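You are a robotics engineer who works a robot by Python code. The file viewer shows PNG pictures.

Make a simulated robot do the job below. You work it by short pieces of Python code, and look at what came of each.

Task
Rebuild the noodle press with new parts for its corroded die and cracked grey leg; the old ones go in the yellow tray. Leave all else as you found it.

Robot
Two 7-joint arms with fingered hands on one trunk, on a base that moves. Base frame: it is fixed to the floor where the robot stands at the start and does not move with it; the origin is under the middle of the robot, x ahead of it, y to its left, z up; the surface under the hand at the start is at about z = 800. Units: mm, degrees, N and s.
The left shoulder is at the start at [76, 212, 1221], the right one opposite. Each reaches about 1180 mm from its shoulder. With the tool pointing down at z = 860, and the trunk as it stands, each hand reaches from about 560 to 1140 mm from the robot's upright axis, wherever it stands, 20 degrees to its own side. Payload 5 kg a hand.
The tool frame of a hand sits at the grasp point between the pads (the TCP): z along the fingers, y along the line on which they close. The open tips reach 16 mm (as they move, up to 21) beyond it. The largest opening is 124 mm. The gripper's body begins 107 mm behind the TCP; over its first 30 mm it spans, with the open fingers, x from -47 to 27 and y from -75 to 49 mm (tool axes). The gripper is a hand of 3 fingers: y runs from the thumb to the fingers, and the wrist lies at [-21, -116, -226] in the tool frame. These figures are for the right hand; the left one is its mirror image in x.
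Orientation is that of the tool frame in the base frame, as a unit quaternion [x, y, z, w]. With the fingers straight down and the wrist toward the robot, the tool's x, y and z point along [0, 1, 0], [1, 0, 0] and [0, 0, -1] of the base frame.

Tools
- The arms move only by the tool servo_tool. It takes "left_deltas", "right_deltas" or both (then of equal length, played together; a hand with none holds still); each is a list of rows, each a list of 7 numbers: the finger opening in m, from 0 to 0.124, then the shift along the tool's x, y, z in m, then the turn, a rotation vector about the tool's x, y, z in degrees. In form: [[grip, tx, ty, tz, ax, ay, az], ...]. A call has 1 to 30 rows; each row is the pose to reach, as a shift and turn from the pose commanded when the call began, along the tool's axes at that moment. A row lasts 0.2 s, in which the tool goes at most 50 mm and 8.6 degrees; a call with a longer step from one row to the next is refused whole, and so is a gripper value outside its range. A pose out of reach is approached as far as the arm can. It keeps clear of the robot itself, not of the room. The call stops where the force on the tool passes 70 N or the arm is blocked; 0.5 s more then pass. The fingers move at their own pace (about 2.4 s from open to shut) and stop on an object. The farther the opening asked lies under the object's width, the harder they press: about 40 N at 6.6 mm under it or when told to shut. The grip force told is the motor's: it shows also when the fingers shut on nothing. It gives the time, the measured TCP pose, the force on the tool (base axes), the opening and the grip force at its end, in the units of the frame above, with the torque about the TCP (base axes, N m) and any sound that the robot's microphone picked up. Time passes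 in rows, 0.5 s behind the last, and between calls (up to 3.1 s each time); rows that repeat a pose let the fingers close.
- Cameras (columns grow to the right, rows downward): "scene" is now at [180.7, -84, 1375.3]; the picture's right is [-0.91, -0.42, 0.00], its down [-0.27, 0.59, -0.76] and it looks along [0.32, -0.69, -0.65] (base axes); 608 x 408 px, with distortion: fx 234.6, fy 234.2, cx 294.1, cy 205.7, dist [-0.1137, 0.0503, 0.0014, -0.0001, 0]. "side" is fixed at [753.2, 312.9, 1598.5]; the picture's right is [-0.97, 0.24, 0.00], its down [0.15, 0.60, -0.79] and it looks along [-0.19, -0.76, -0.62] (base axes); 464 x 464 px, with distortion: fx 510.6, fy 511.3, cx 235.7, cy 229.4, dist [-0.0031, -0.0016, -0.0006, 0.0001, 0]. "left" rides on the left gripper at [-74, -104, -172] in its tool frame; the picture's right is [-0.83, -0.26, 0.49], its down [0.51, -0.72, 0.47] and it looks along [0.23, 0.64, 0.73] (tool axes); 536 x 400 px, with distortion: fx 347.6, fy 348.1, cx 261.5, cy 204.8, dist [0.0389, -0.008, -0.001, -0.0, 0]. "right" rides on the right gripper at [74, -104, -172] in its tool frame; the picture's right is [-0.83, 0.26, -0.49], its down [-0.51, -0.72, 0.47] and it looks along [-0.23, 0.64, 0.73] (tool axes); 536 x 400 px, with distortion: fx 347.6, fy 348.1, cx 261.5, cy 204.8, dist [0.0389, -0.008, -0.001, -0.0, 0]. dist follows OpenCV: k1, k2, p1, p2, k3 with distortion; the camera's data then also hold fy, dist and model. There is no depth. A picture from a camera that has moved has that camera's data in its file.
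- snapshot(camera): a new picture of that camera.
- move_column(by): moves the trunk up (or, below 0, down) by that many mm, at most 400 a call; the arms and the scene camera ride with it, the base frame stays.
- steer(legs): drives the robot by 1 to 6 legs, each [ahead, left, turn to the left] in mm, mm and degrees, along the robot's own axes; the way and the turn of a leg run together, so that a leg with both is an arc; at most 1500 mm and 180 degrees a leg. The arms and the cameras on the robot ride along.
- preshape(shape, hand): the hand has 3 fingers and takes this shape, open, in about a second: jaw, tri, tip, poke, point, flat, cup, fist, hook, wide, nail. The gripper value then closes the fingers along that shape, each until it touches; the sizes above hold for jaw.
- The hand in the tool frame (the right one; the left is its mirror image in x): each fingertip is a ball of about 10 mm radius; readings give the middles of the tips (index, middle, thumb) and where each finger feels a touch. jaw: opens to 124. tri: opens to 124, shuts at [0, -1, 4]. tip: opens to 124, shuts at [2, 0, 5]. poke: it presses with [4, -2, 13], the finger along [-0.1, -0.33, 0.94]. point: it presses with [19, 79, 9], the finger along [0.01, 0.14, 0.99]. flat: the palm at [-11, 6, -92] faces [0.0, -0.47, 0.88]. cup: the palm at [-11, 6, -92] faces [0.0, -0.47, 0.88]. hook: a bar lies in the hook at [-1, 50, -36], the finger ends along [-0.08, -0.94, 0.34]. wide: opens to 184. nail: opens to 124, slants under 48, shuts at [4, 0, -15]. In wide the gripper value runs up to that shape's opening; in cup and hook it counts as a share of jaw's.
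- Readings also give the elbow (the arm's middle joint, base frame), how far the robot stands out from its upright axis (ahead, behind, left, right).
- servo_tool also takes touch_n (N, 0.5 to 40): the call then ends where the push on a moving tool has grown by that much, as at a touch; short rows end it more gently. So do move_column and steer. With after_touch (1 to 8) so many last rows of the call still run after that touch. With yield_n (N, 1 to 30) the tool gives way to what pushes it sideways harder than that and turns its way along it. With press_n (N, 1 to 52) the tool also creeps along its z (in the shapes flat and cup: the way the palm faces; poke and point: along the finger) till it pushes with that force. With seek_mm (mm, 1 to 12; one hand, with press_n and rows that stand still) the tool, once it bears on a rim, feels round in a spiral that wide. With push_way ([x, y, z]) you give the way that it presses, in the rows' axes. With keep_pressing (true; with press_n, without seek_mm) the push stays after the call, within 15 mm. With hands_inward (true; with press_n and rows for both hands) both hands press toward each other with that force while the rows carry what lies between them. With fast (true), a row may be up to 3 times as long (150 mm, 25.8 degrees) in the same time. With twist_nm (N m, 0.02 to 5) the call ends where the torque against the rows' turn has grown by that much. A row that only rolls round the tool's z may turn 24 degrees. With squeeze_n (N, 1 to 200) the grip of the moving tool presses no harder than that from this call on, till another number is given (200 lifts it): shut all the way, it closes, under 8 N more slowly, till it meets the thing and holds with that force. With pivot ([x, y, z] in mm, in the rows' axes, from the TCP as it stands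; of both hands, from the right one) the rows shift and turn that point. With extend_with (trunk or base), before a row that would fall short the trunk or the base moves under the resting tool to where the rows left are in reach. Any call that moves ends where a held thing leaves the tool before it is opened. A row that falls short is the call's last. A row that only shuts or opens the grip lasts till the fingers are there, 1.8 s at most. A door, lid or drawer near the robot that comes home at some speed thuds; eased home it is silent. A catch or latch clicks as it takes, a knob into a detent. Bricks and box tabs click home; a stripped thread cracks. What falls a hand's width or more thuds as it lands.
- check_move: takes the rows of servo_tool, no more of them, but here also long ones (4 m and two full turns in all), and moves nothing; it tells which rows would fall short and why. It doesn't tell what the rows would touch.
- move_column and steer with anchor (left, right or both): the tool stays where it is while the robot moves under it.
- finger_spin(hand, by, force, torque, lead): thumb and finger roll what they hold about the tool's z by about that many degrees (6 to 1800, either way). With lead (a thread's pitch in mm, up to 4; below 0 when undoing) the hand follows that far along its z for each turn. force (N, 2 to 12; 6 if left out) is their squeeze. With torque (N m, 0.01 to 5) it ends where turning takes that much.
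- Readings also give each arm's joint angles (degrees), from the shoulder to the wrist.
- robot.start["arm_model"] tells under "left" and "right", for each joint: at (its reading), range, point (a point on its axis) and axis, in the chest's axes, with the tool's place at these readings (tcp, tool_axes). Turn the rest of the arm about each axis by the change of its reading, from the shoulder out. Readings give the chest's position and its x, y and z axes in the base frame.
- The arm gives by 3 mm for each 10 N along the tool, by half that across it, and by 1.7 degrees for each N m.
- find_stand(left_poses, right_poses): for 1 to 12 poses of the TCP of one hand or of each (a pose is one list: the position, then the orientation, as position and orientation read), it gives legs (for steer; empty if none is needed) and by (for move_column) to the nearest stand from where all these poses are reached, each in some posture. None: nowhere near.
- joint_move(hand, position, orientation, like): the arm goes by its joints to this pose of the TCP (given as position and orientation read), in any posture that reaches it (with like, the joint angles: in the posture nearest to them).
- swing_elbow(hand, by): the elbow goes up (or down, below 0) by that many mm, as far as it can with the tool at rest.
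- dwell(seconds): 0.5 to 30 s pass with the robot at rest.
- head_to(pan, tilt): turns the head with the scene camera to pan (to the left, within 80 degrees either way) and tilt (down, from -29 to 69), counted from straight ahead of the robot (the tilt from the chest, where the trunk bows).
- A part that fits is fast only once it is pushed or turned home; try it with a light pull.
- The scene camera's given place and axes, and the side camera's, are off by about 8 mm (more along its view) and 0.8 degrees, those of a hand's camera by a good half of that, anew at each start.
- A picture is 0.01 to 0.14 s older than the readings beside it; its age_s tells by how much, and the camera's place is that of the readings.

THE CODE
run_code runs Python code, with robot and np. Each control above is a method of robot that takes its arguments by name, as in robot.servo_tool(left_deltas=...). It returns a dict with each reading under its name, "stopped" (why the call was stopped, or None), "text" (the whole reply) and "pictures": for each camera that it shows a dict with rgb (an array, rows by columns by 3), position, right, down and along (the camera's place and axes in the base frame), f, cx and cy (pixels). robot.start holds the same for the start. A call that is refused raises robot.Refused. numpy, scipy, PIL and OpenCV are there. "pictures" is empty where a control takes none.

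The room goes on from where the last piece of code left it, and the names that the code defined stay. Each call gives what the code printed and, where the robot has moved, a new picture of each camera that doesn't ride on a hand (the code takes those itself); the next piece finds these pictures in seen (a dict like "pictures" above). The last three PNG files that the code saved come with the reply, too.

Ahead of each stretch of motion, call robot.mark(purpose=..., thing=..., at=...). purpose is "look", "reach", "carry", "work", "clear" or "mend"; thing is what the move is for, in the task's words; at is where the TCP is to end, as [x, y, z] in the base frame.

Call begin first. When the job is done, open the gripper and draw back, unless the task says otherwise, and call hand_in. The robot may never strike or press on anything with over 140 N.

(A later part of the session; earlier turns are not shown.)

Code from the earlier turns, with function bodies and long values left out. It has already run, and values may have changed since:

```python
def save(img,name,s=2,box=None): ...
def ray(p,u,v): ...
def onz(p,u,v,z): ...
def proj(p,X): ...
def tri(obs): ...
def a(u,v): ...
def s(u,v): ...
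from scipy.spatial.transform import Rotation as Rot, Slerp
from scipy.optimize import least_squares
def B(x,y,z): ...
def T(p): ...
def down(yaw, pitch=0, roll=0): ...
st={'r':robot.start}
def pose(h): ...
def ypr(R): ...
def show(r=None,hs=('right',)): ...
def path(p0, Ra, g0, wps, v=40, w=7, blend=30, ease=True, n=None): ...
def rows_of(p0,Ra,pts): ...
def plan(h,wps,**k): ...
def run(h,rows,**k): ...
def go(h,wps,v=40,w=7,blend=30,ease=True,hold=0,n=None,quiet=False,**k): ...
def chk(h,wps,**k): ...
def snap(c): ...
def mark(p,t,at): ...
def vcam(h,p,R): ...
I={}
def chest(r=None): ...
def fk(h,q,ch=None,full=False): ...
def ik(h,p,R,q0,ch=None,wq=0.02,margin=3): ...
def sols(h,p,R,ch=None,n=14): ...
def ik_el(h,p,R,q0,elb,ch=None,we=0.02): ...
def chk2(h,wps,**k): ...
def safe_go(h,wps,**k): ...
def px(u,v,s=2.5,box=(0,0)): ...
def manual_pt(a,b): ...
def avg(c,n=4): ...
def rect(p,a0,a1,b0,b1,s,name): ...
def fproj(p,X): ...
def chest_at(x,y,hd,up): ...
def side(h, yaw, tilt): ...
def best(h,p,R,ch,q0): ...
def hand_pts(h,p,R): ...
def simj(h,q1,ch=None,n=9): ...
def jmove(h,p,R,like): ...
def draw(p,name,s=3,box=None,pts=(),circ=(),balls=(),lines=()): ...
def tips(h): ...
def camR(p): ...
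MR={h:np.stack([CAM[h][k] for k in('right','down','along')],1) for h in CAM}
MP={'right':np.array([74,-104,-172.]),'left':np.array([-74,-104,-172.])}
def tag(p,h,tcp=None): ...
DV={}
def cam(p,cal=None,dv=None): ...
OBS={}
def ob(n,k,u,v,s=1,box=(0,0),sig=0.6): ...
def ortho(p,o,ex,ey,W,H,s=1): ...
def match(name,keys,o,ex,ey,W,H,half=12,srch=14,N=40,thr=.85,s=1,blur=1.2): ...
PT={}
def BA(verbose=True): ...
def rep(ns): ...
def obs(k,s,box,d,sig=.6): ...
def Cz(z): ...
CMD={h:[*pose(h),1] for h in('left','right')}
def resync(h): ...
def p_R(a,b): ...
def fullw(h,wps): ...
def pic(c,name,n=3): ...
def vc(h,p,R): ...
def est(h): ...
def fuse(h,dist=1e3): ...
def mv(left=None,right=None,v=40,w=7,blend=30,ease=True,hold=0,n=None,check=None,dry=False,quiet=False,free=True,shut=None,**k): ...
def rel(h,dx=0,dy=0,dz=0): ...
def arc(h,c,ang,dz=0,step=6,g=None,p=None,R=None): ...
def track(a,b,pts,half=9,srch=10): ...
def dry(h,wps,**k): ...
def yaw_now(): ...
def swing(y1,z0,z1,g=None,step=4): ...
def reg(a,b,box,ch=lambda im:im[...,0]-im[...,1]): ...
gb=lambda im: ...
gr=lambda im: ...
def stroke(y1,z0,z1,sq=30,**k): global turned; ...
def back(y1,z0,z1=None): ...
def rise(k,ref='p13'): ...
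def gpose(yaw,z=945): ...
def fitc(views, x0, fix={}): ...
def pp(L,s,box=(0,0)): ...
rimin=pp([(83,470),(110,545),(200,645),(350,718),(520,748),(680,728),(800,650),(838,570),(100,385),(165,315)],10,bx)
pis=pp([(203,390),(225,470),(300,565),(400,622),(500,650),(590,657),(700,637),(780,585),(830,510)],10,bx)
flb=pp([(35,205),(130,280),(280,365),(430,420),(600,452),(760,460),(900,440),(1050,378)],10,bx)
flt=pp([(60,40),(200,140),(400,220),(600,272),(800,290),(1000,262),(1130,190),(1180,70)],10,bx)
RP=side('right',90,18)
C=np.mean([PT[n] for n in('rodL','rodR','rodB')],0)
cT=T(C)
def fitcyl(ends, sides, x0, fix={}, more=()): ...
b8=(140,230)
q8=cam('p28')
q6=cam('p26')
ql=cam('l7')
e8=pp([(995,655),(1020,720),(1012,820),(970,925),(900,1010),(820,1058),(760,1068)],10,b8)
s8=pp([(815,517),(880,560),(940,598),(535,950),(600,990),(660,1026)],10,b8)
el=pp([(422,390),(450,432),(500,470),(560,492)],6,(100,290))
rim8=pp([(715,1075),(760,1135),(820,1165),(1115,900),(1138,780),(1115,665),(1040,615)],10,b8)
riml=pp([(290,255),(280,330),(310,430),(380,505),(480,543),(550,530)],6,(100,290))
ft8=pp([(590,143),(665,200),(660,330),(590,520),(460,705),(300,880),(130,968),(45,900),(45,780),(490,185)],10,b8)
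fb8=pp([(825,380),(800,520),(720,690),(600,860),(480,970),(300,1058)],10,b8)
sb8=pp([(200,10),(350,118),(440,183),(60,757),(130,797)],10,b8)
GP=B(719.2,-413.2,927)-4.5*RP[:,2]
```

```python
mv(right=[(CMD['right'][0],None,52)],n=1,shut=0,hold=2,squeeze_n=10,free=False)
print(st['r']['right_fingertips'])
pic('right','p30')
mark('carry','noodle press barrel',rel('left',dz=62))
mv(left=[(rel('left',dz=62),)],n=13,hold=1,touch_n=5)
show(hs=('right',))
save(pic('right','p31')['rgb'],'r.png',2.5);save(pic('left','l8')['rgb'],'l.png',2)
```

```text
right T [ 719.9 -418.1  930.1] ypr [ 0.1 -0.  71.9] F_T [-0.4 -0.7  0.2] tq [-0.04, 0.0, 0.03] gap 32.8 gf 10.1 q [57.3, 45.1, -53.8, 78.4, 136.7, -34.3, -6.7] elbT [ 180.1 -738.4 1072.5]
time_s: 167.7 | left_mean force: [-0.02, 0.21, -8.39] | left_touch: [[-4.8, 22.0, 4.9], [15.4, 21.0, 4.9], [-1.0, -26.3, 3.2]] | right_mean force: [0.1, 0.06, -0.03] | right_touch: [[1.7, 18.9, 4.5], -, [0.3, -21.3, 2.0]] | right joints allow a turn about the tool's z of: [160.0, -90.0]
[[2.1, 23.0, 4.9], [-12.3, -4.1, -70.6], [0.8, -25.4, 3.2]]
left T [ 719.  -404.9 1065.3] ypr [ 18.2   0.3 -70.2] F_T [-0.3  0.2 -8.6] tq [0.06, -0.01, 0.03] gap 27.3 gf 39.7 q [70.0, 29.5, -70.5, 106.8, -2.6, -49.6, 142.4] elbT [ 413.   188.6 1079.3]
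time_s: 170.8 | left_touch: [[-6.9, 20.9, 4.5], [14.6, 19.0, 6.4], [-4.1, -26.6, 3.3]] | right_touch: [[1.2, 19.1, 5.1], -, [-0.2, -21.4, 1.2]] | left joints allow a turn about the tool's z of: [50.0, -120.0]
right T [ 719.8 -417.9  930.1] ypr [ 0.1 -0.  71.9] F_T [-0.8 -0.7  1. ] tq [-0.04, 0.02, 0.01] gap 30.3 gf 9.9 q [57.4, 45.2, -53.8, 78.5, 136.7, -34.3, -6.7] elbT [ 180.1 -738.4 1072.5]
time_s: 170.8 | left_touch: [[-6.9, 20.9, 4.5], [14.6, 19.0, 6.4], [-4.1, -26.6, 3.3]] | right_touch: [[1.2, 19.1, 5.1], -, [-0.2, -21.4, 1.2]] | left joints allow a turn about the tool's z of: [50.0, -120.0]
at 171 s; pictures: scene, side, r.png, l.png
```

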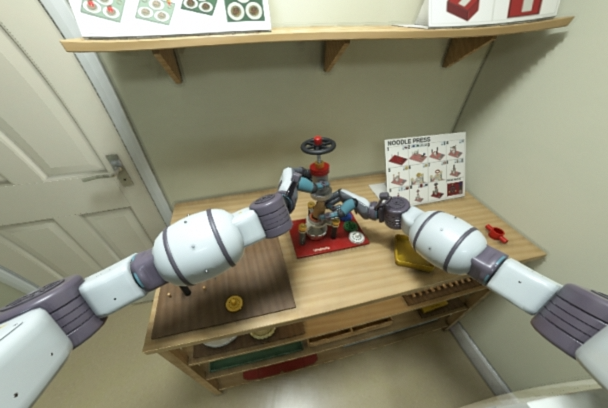

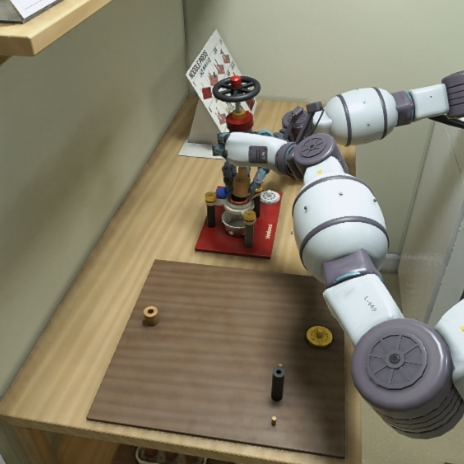

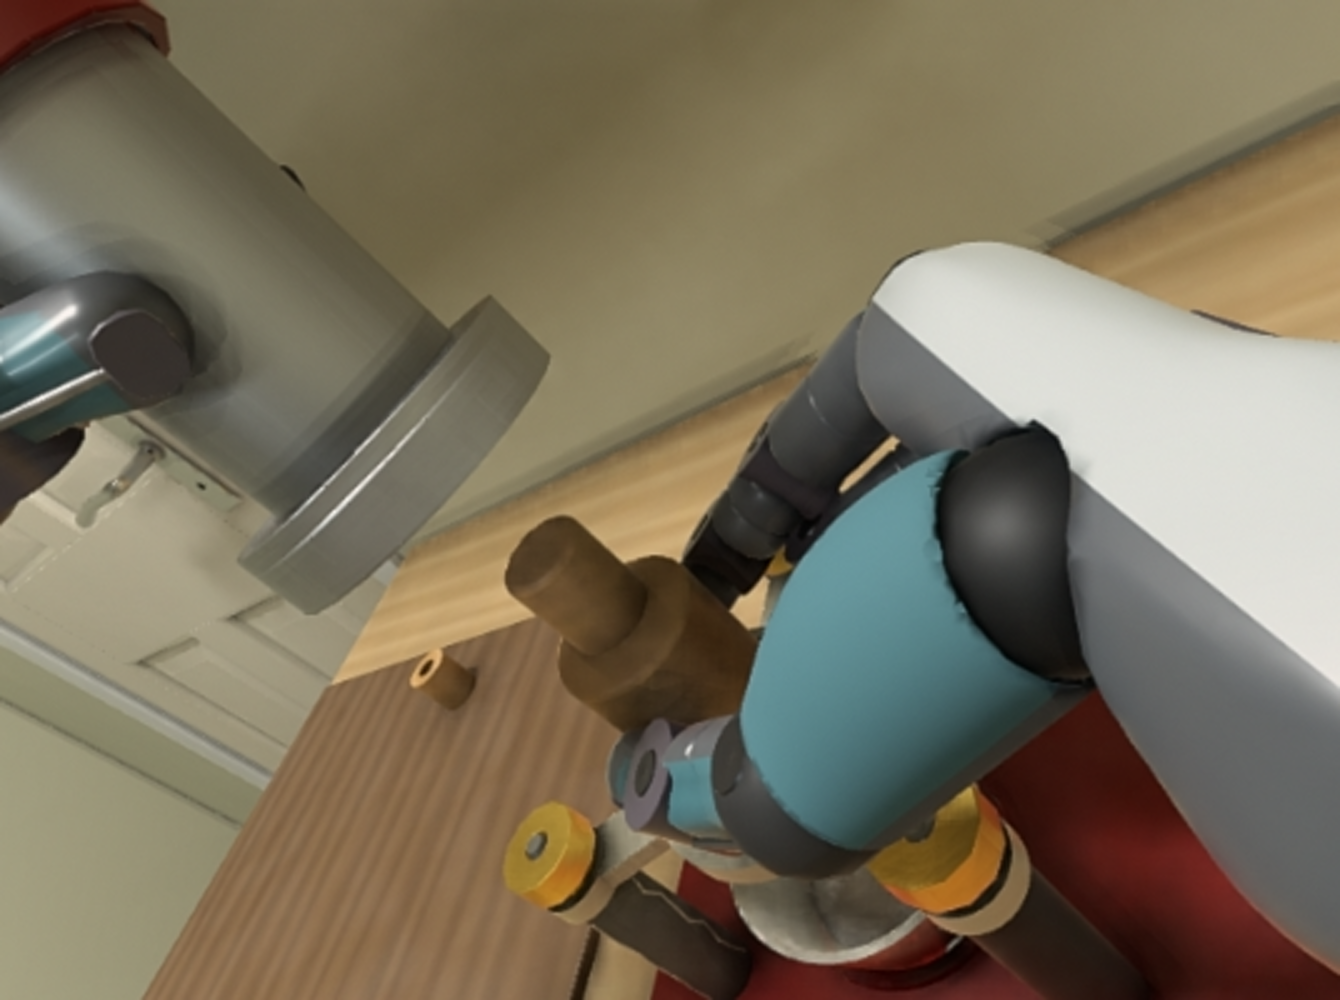

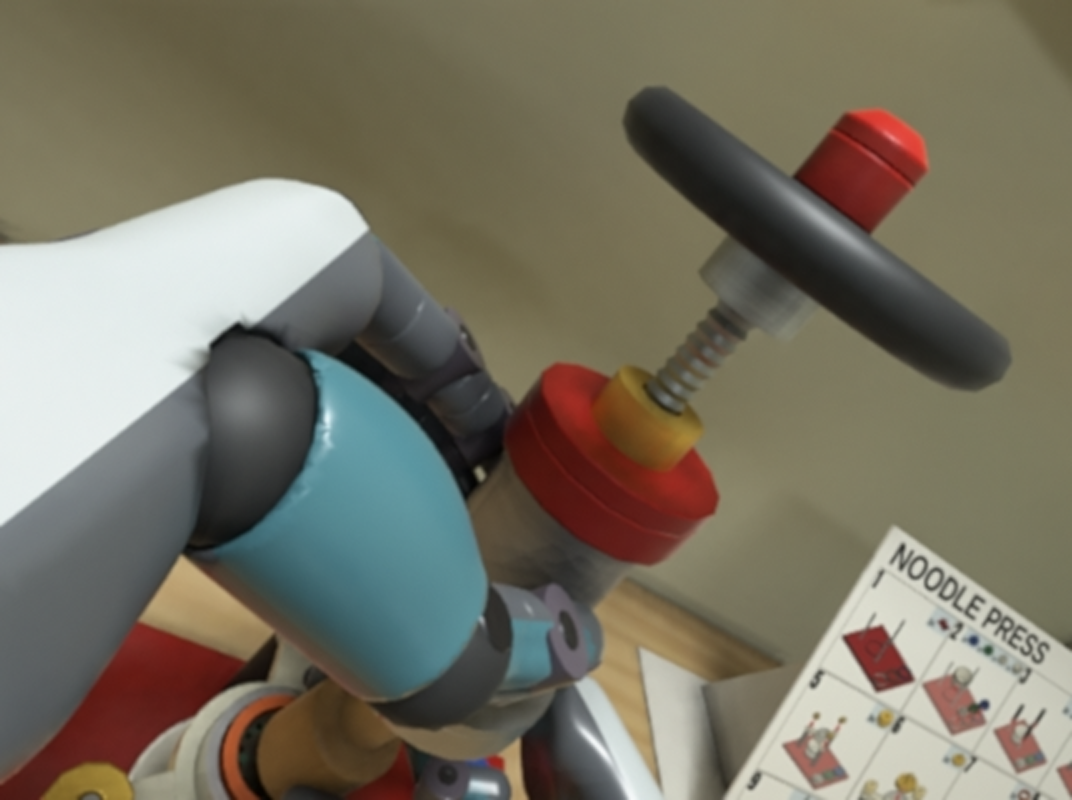

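```python
q=cam('p31');ql=cam('l8')
fb=pp([(549,360),(510,425),(450,495),(380,565),(318,612)],2.5);ft=pp([(490,296),(440,362),(370,440),(300,510),(242,562)],2.5)
sb=pp([(175,66),(300,187),(440,322),(145,415),(270,512)],2.5)
capb=pp([(503,445),(530,495),(580,540),(640,564)],2);capt=pp([(557,363),(718,498),(680,510),(570,435)],2)
spn=pp([(654,376),(712,310),(684,408),(745,332)],2)
stk=fitcyl([(q,fb),(q,ft,15.5),(ql,capb,86,30)],[(q,sb,24.6),(ql,spn,6)],[716,-411,1015,36.5,5,5])
pz=fitcyl([(q,pp([(505,577),(520,545),(550,518),(572,517)],2.5),'hn',11),(q,pp([(558,652),(565,680),(655,556),(680,562)],2.5),'hs')],[(q,pp([(600,710),(715,597),(745,624)],2.5)),(q,pp([(540,617),(570,643),(590,530),(620,560)],2.5),11)],[719.5,-413,915.6,20,0,0],dict(x=719.3,y=-413,z=915.6,r=20,ay=-3),more=[('hs',40),('hn',65)])
```

```text
{'x': 712.5, 'y': -418.5, 'z': 1013.5, 'r': 34.4, 'ax': 4.5, 'ay': 6.7} sd [0.3 0.4 0.1 0.1 0.2 0.2] rms 1.14
{'x': 719.3, 'y': -413.0, 'z': 915.6, 'r': 20.0, 'ax': -1.7, 'ay': -3.0, 'hs': 38.6, 'hn': 67.3} sd [0.1 0.2 0.2] rms 0.64
at 171 s; pictures: none, as the robot has not moved
```

```python
def level(axT):
    a=B(np.tan(np.radians(axT[0])),np.tan(np.radians(axT[1])),1);a/=np.linalg.norm(a)
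    v=np.cross(a,[0,0,1.]);return Rot.from_rotvec(v/np.linalg.norm(v)*np.arcsin(np.linalg.norm(v))).as_matrix()
def Rz(d): return Rot.from_euler('z',d,degrees=True).as_matrix()
pL,RL=pose('left');foot_t=RL.T@(B(*stk[:3])-pL);print('flange in tool',foot_t)
R1=Rz(20)@level(stk[4:6])@RL
SP=B(795,-200,805.5)
p1=SP+[0,0,28]-R1@foot_t;print(T(p1),ypr(R1))
q_,e=ik('left',p1,R1,np.array(st['r']['left_joint angles']));print(q_,[T(x).round() for x in fk('left',q_,full=True)[2][3:]])
mark('carry','noodle press barrel',p1)
mv(left=[(B(770,-260,1050),Rz(10)@level(stk[4:6])@RL),(p1,R1)],v=30,blend=70,squeeze_n=22,hold=1)
save(pic('left','l9')['rgb'],'l.png',2);save(pic('side','d5')['rgb'],'s.png',5,(120,150,300,330))
```

```text
flange in tool [ 45.  -10.6  27.8]
[ 794.7 -192.2  886.8] [ 37.9   6.6 -65.2]
[ 56.4  38.7 -68.   96.8 -25.8 -49.5 156.7] [array([ 331.,  267., 1033.]), array([422., 161., 990.]), array([566., -99., 948.]), array([ 618., -109.,  934.])]
left T [ 795.7 -194.4  889.3] ypr [ 37.7   6.3 -65.1] F_T [-0.4  1.  -8.2] tq [0.07, -0.01, -0.02] gap 29.9 gf 22.1 q [53.3, 37.2, -63.2, 96.9, -25.3, -48.3, 152.5] elbT [ 317.3  259.9 1017.4]
time_s: 173.8 | left_touch: [[-7.7, 20.3, 4.5], [14.7, 19.8, 4.8], [-1.5, -28.1, 3.6]] | right_touch: [[0.9, 19.4, 4.8], -, [0.6, -21.1, 1.9]] | left joints allow a turn about the tool's z of: [60.0, -160.0]
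at 174 s; pictures: scene, side, l.png, s.png
```

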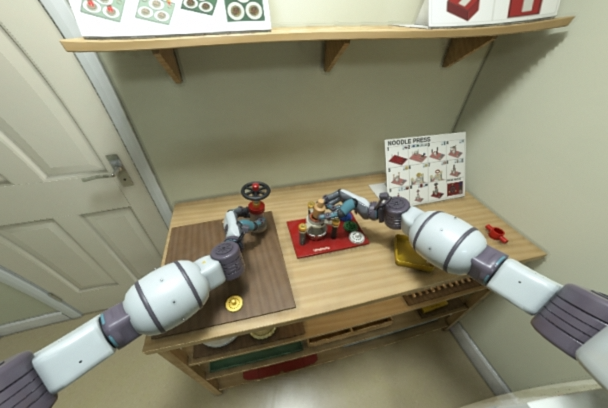

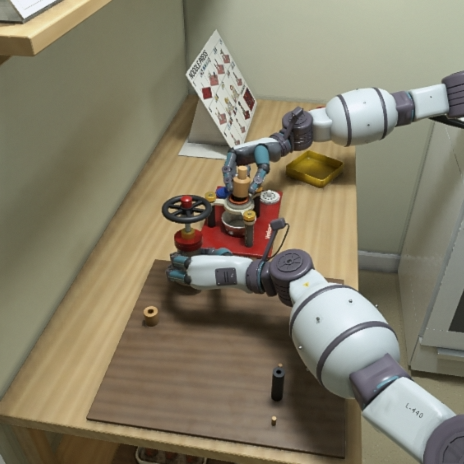

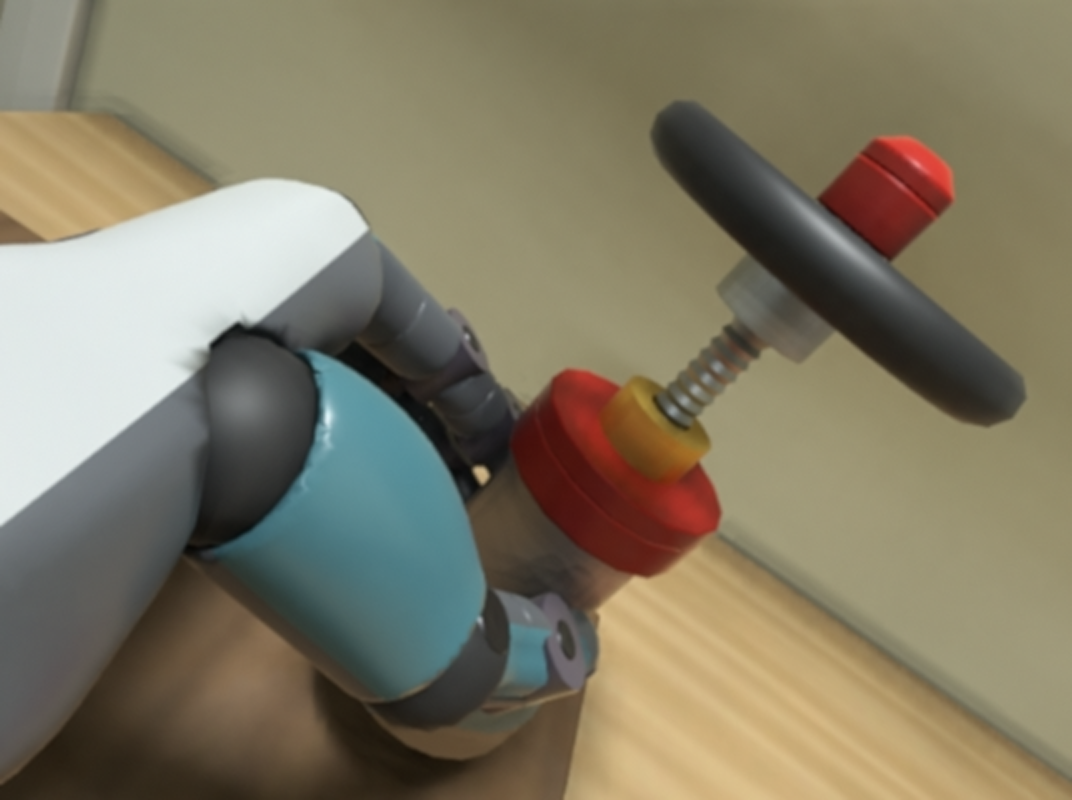

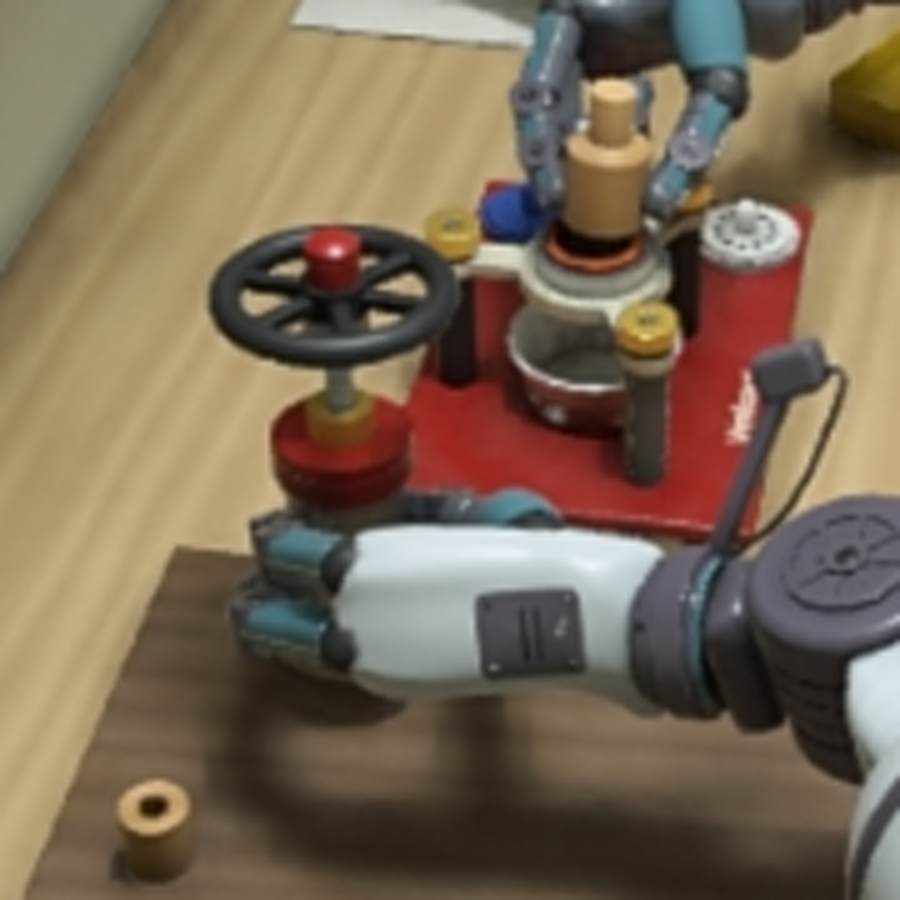

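```python
ql=cam('l9');qd=cam('d5');bd=(120,150)
e1=pp([(513,448),(545,515),(595,558),(640,575)],2);e2=pp([(572,369),(720,512),(690,527),(600,470)],2)
fl=pp([(385,728),(420,752),(470,758),(505,738)],2)
spn=pp([(668,381),(722,327),(700,412),(753,353)],2);kn=pp([(830,188),(858,158),(905,243),(935,213)],2)
stk=fitcyl([(ql,e1,86,30),(ql,fl,0,36.5),(qd,pp([(273,470),(300,497),(343,508),(390,497),(411,470)],5,bd),86,30)],[(ql,spn,6),(ql,kn,11),(qd,pp([(327,385),(353,385)],5,bd),6),(qd,pp([(306,262),(361,262)],5,bd),11)],[795,-200,833,36.5,0,0],dict(r=36.5))
```

```text
{'x': 795.6, 'y': -195.8, 'z': 834.7, 'r': 36.5, 'ax': 0.1, 'ay': -4.8} sd [0.3 0.2 0.3 0.2 0.1] rms 0.88
at 174 s; pictures: none, as the robot has not moved
```

```python
R2=level(stk[4:6])@CMD['left'][1]
mark('carry','noodle press barrel',rel('left',dz=-31))
mv(left=[(rel('left',dz=-20),R2),(rel('left',dz=-38),R2)],n=10,ease=False,blend=0,touch_n=8)
save(pic('left','l10')['rgb'],'l.png',2)
```

```text
STOPPED: stopped in row 10 (left hand): the force on the tool changed by as much as was asked; the commanded pose now lies on the row's line, as far along as the tool got
left T [ 796.4 -194.3  860.4] ypr [ 38.1   3.9 -69. ] F_T [ 0.7 -1.6 -2.5] tq [0.04, -0.08, 0.0] gap 30.0 gf 21.8 q [43.0, 31.5, -49.7, 92.9, -30.7, -39.5, 149.8] elbT [270.5 228.8 957.3]
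time_s: 176.4 | left_touch: [[-7.8, 20.4, 4.9], [14.3, 19.3, 5.3], [-2.9, -27.7, 4.0]] | right_touch: [[1.6, 19.1, 5.4], -, [0.1, -20.7, 1.9]] | left joints allow a turn about the tool's z of: [40.0, -170.0] | stopped in row 10 (left hand): the force on the tool changed by as much as was asked; the commanded pose now lies on the row's line, as far along as the tool got
at 176 s; pictures: scene, side, l.png
```

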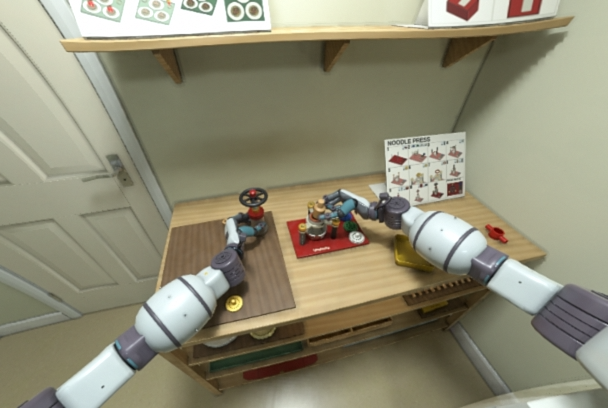

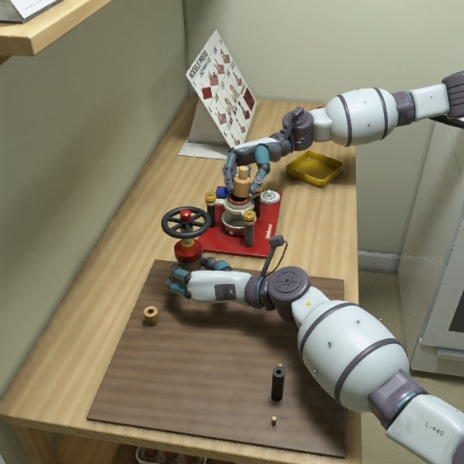

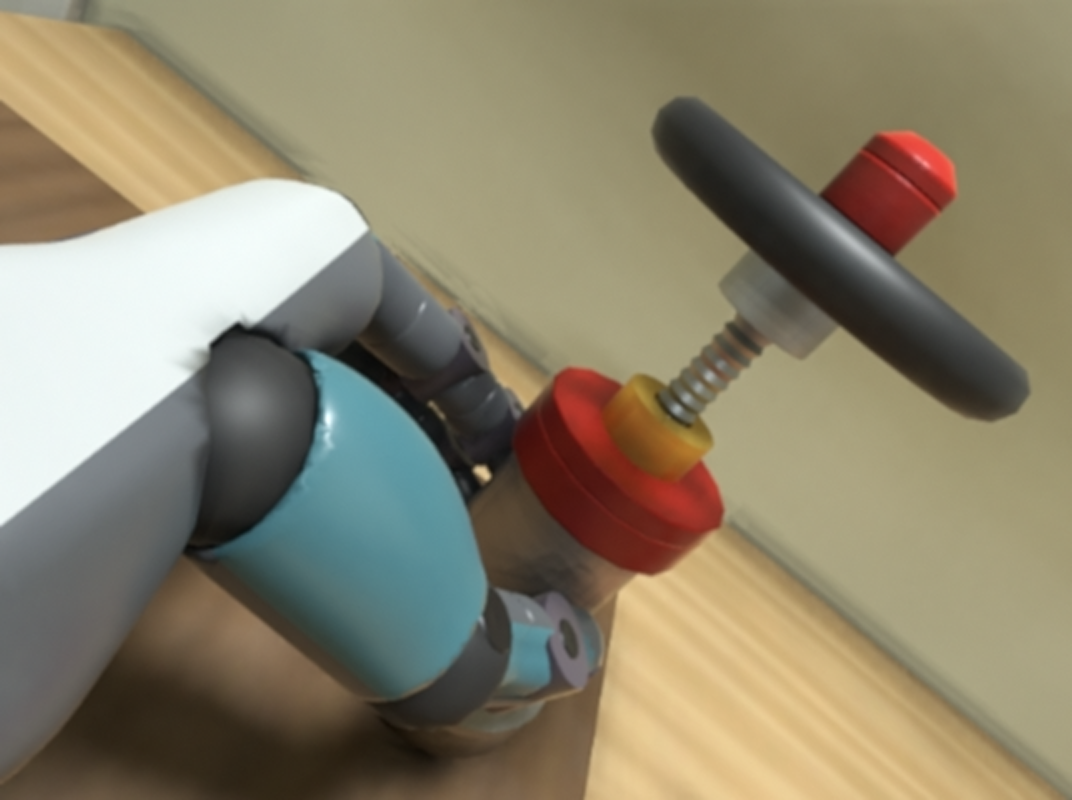

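```python
mark('clear','noodle press barrel',rel('left',-55,70,30))
mv(left=[(CMD['left'][0],None,28)],n=1,shut=88,quiet=True,free=False)
pic('left','l11');pic('side','d6')
zb_=CMD['left'][1][:,2]
NK=B(718,-415.5,972)
mark('reach','noodle press piston',NK)
mv(left=[(CMD['left'][0]-95*zb_,None,88),(B(655,-150,985),side('left',-90,55),80),(B(660,-330,1050),down(-35,0,-5),64),(B(712,-405,1035),down(-45),60)],v=38,blend=50)
save(pic('left','l12')['rgb'],'l.png',2.5);save(pic('right','p32')['rgb'],'r.png',2.5)
```

```text
left T [ 715.  -404.1 1035.6] ypr [-44.9  -0.1  -0.1] F_T [-0.1  0.2  0. ] tq [-0.01, -0.03, 0.0] gap 60.9 gf 0.0 q [99.8, 21.6, -87.8, 89.9, 61.8, -58.6, 37.3] elbT [ 506.1  110.6 1269.8]
time_s: 184.3 | right_touch: [[2.1, 18.9, 4.8], -, [0.7, -21.4, 3.3]] | left joints allow a turn about the tool's z of: [140.0, -160.0]
at 184 s; pictures: scene, side, l.png, r.png
```

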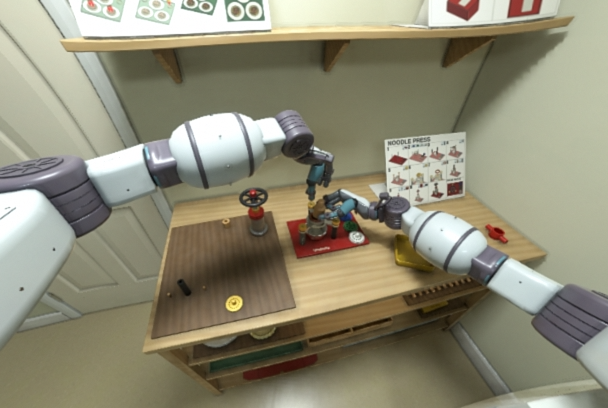

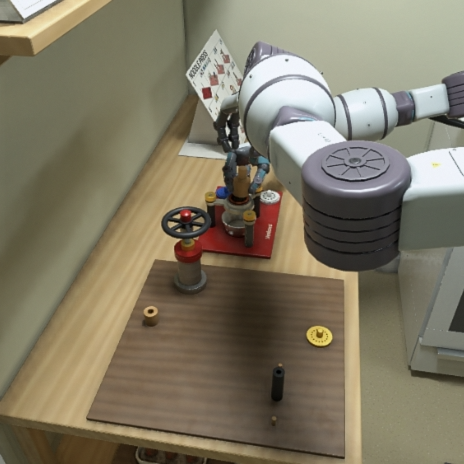

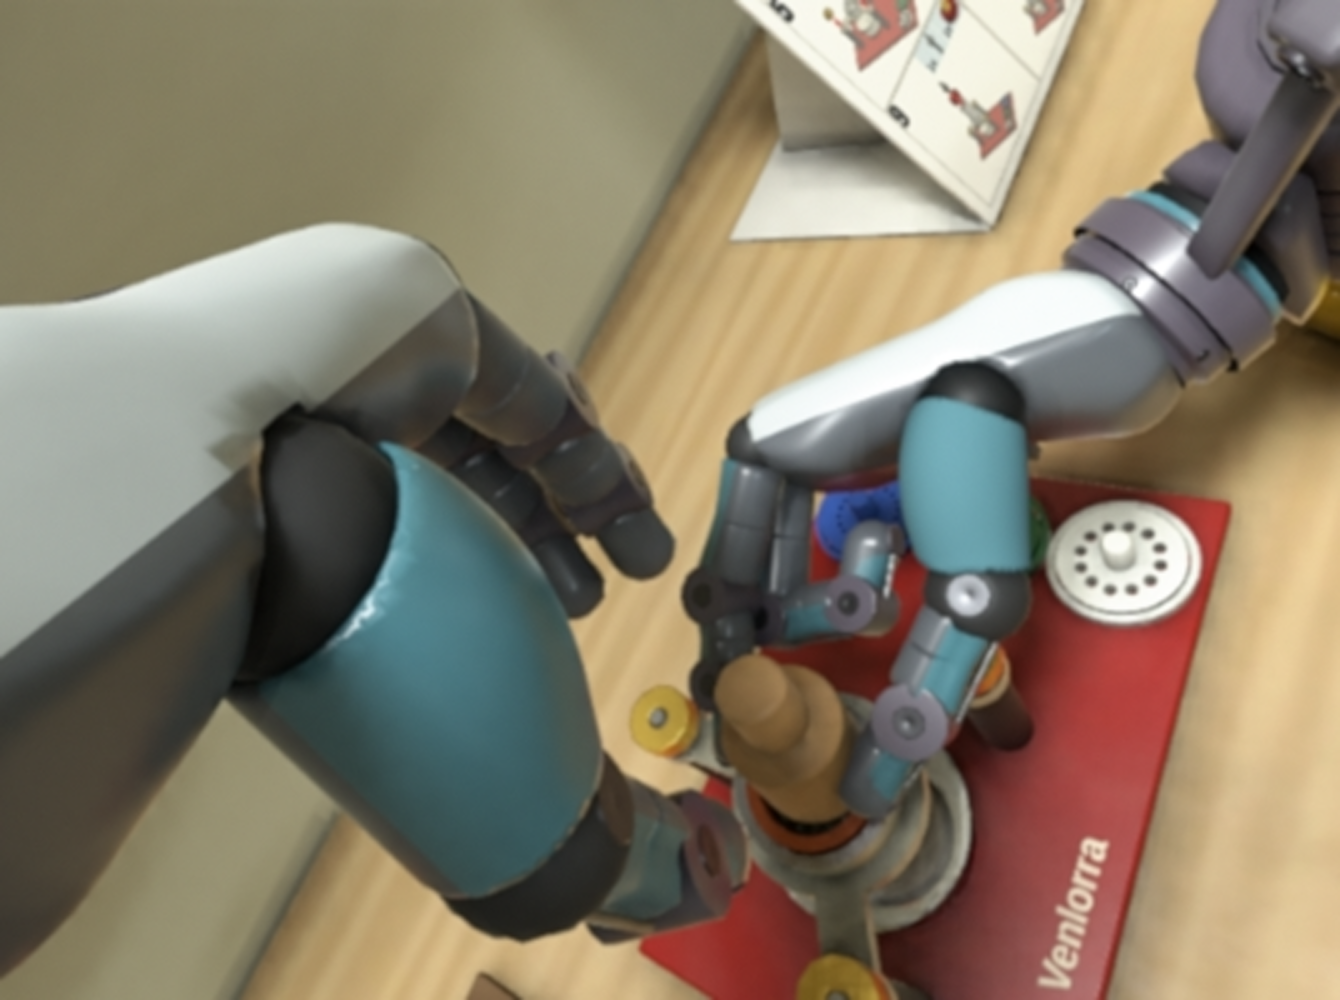

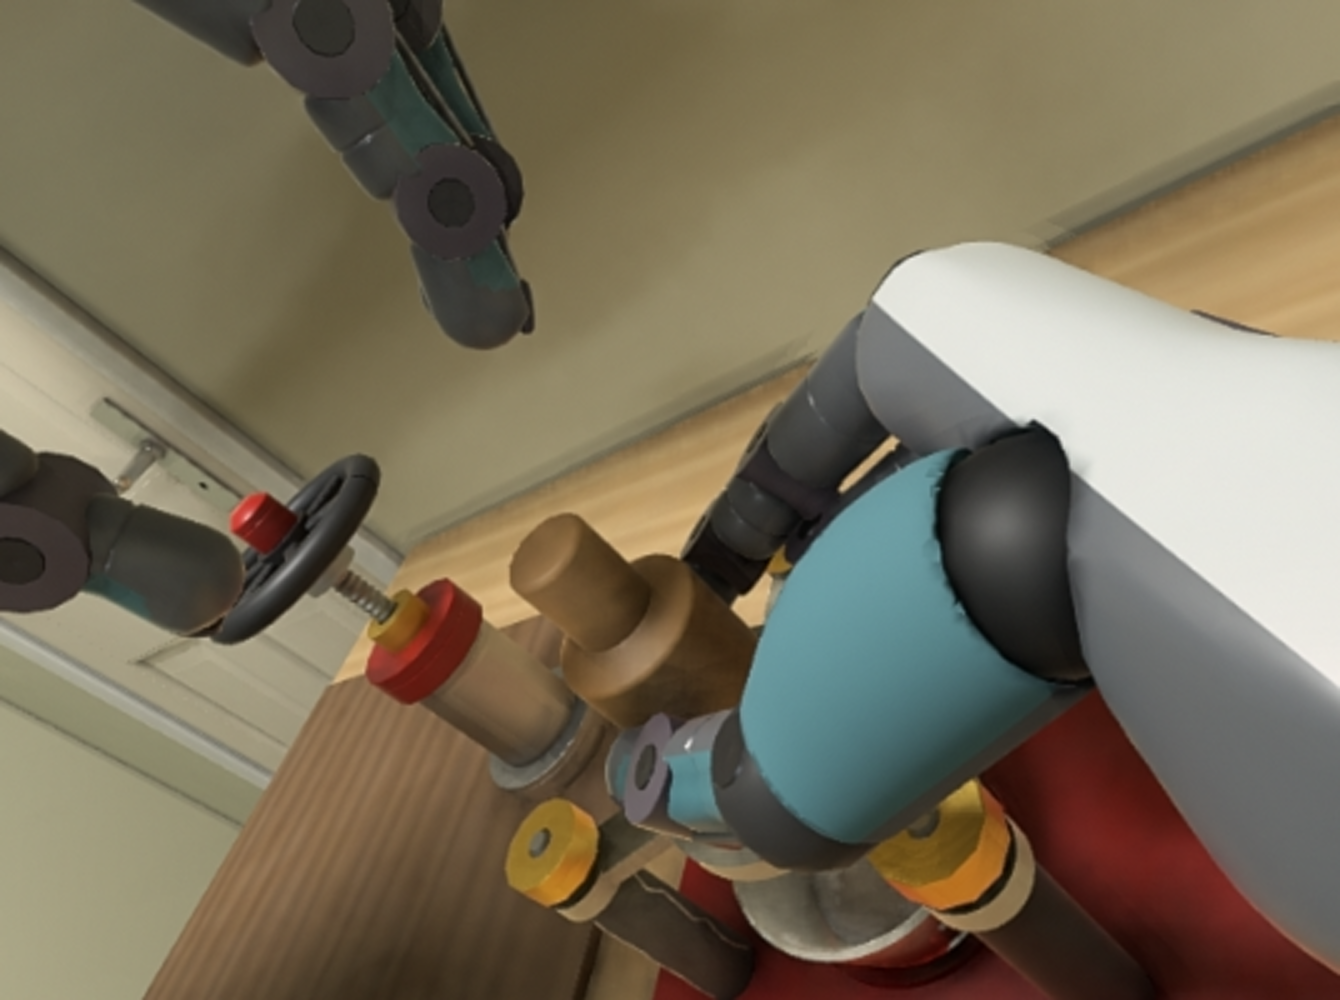

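```python
obs('l12',2.5,(0,0),dict(rodB=(657,717),stand=(730,239),manBL=(992,229),baseFR=(1231,504),baseBL=(640,943),matBR=(483,973)))
obs('p32',2.5,(0,0),dict(rodL=(539,842),matBL=(327,687)))
nm=BA();rep(['rodB','rodL','rodR','baseFR','baseBL','matBR','manBL']);print(DV['l12'],DV['p32'])
C=np.mean([PT[n] for n in('rodL','rodR','rodB')],0);cT=T(C);print('centre',cT)
X,e=tri([(cam('l12'),*px(753,691,2.5)),(cam('p32'),*px(546,553,2.5))]);print(T(X),e)
Rl=down(-45)
NK=X+[0,0,-9]+B(0.3,0.5,0)-2.0*Rl[:,0]
mark('reach','noodle press piston',NK)
mv(left=[(NK,Rl,46)],v=20,hold=1)
print(T(NK),[T(x) for x in tips('left')])
save(pic('right','p33')['rgb'],'r.png',4,(130,130,340,330))
```

```text
left [ 2.2 -2.6 -1.2  0.  -0.1 -0.4] +- [1.  0.9 0.9 0.1 0.1 0.1]
right [ 5.4 -8.2 -3.9  0.5 -0.1  0.4] +- [0.7 0.8 0.7 0.1 0.1 0.1]
scene [-2.9 -6.3  8.2  0.3 -0.4  0.8] +- [2.5 2.7 2.  0.2 0.2 0.2]
side [ 4.3  1.6 -3.3  0.3  0.1  0.2] +- [3.6 3.3 3.4 0.2 0.2 0.2]
rms 0.37708733966560604
rodB [ 793.4 -408.9  905.6] {'d2': 0.2, 's0': 0.3, 'p3': 0.2, 'l1': 0.1, 'p5': 0.7, 'p28': 0.4, 'l12': 0.9}
rodL [ 688.7 -347.3  905.9] {'s2': 0.0, 'd2': 0.1, 's0': 0.3, 'p1': 0.1, 'l2': 0.0, 'p28': 0.2, 'l6': 0.1, 'p32': 0.3}
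rodR [ 688.6 -469.5  905.3] {'p2': 0.9, 'p3': 0.2, 's2': 0.1, 'd2': 0.1, 's0': 0.3, 'l2': 0.1, 'p5': 0.2, 'p27': 0.4}
baseFR [ 632.2 -591.9  811.9] {'s2': 0.2, 'd2': 0.5, 's0': 0.4, 'p2': 0.8, 'p3': 0.2, 'l12': 0.6}
baseBL [ 817.1 -316.5  808. ] {'p0': 0.5, 'p1': 0.9, 's2': 0.4, 's0': 0.5, 'l1': 1.1, 'l12': 0.9}
matBR [ 898.4 -265.   806. ] {'p0': 0.3, 'p1': 0.5, 's2': 0.3, 's0': 0.2, 'l1': 0.5, 'd3': 0.6, 'l12': 0.5}
manBL [ 785.4 -759.6  802.4] {'p2': 0.5, 'p3': 0.4, 'p4': 0.1, 'm1': 0.4, 's2': 0.3, 's0': 0.7, 'l12': 0.2}
[-0.2  0.2 -0.   0.   0.   0. ] [-0.3  0.2 -0.1 -0.   0.  -0. ]
centre [ 723.6 -408.6  905.6]
[ 715.1 -418.9  982.6] [0.2, 0.2]
left T [ 711.3 -420.3  973.2] ypr [-45.1  -0.1  -0.1] F_T [-0.   0.5 -0.4] tq [-0.01, -0.02, -0.01] gap 44.3 gf 0.1 q [95.9, 19.5, -90.0, 87.1, 57.6, -54.8, 38.3] elbT [ 504.8   91.9 1237.5]
time_s: 185.8 | right_touch: [[2.5, 19.3, 5.4], -, [-0.2, -20.5, 3.1]] | left joints allow a turn about the tool's z of: [120.0, -170.0]
[ 714.  -419.8  973.6] [array([ 727.1, -448.1,  967.4]), array([ 745.4, -430.7,  968.2]), array([ 689.3, -397.7,  970.5])]
at 186 s; pictures: scene, side, r.png
```

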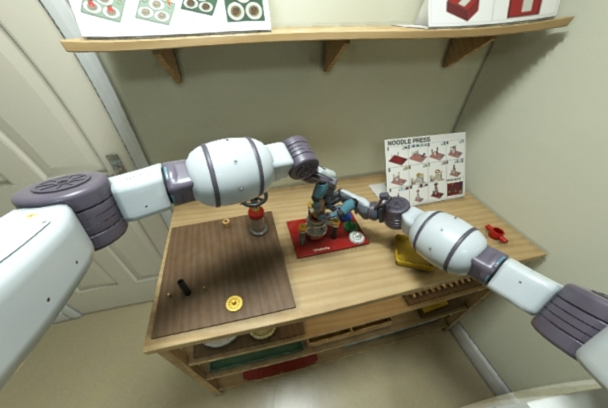

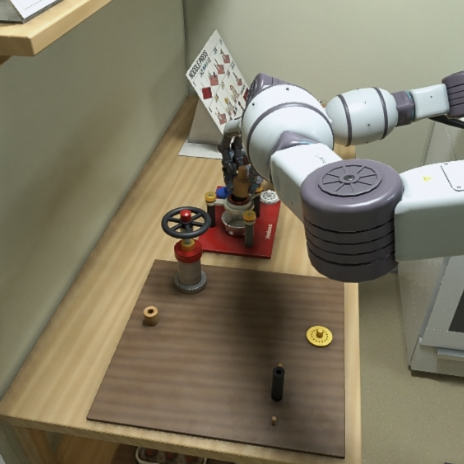

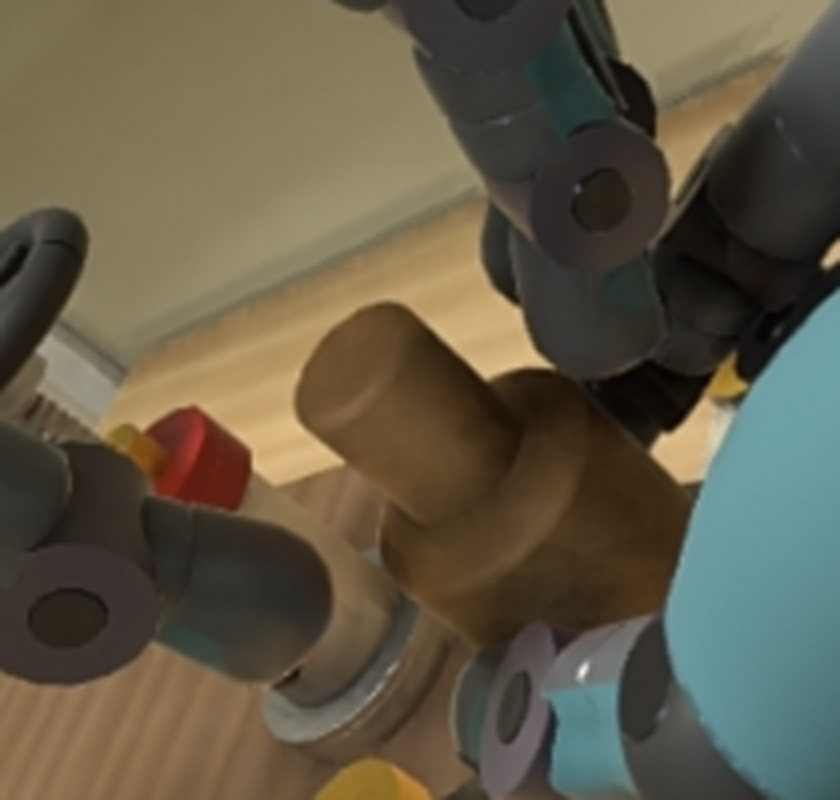

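```python
def campose(h,p=None):
    p=p or snap(h);R=camR(p)@MR[h].T;return p['position']-R@MP[h],R
print('l12 cam',T(campose('left',I['l12'])[0]))
print('now cam',T(campose('left')[0]),'read',T(pose('left')[0]),'fk',T(fk('left',st['r']['left_joint angles'])[0]))
def est(h):
    p,R=pose(h);pc,Rc=campose(h);return (p+pc)/2,Rc
def fuse(h,dist=1e3):
    p,R=est(h);c=CMD[h];c[2]=min(c[2]+1,3);c[0]=c[0]+(p-c[0])/c[2]
    c[1]=Rot.from_rotvec(Rot.from_matrix(R@c[1].T).as_rotvec()/c[2]).as_matrix()@c[1]
def resync(h): CMD[h]=[*est(h),1]
resync('left');CMD['left'][2]=3
mv(left=[(NK,Rl,34)],n=1,shut=0,hold=2,squeeze_n=10,free=False)
print(st['r']['left_fingertips'])
```

```text
l12 cam [ 714.6 -404.5 1035.2]
now cam [ 711.2 -420.3  973. ] read [ 711.3 -420.3  973.2] fk [ 711.6 -419.7  973.4]
left T [ 713.  -418.3  974. ] ypr [-44.8  -0.    0. ] F_T [ 0.1 -0.3  0.1] tq [0.0, 0.01, 0.0] gap 13.9 gf 7.2 q [95.9, 19.5, -89.8, 86.9, 57.5, -55.0, 38.6] elbT [ 504.8   91.9 1237.5]
time_s: 187.9 | left_mean force: [-0.33, 0.12, 0.23] | left_touch: [[-3.1, 9.9, 3.9], [8.8, 9.3, 4.5], [-0.8, -9.9, 3.3]] | right_mean force: [0.09, 0.08, 0.5] | right_touch: [[2.0, 19.0, 5.0], -, [-0.3, -20.7, 2.7]] | left joints allow a turn about the tool's z of: [120.0, -160.0]
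[[-8.6, 15.4, 5.1], [16.0, 13.4, 4.9], [0.4, -18.0, 3.3]]
at 188 s; pictures: scene, side
```

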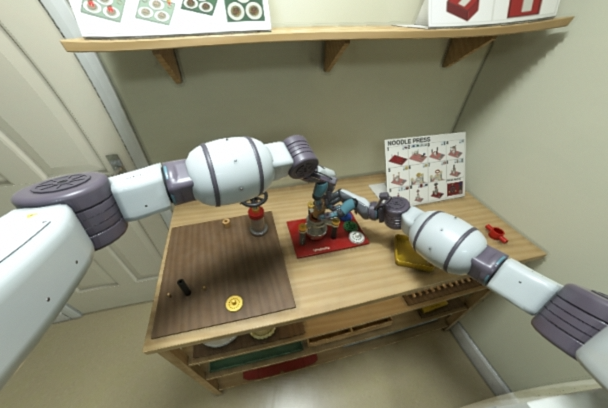

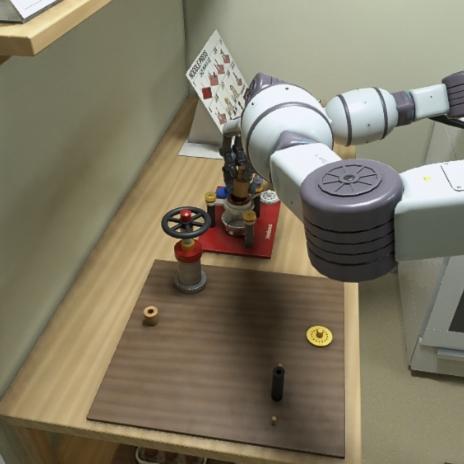

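```python
mark('clear','noodle press piston',rel('right',0,-95,40))
mv(right=[(CMD['right'][0],None,28)],n=1,shut=68,quiet=True,free=False)
mv(right=[(CMD['right'][0]-95*RP[:,2],None,66)],left=[(rel('left',dz=28),)],v=28)
save(pic('right','p34')['rgb'],'r.png',4,(90,130,330,400));save(pic('left','l13')['rgb'],'l.png',4,(180,190,420,400));pic('side','d7');
```

```text
left T [ 714.9 -418.1 1002.2] ypr [-44.8  -0.    0. ] F_T [-0.7 -0.3 -1.1] tq [0.01, 0.0, 0.01] gap 12.4 gf 9.5 q [97.8, 19.7, -89.2, 87.8, 59.4, -56.5, 38.4] elbT [ 506.8   98.4 1255.4]
right T [ 718.8 -506.4  958.9] ypr [ 0.1 -0.  71.9] F_T [-0.4  0.2  0.3] tq [0.05, 0.0, 0.01] gap 66.4 gf 0.1 q [58.5, 48.8, -50.2, 73.6, 139.9, -43.0, -8.5] elbT [ 168.8 -760.2 1090.3]
time_s: 192.0 | left_touch: [[-4.8, 9.7, 3.7], [8.6, 8.8, 5.4], [-0.6, -10.2, 3.8]] | left joints allow a turn about the tool's z of: [120.0, -170.0] | right joints allow a turn about the tool's z of: [150.0, -70.0]
at 192 s; pictures: scene, side, r.png, l.png
```

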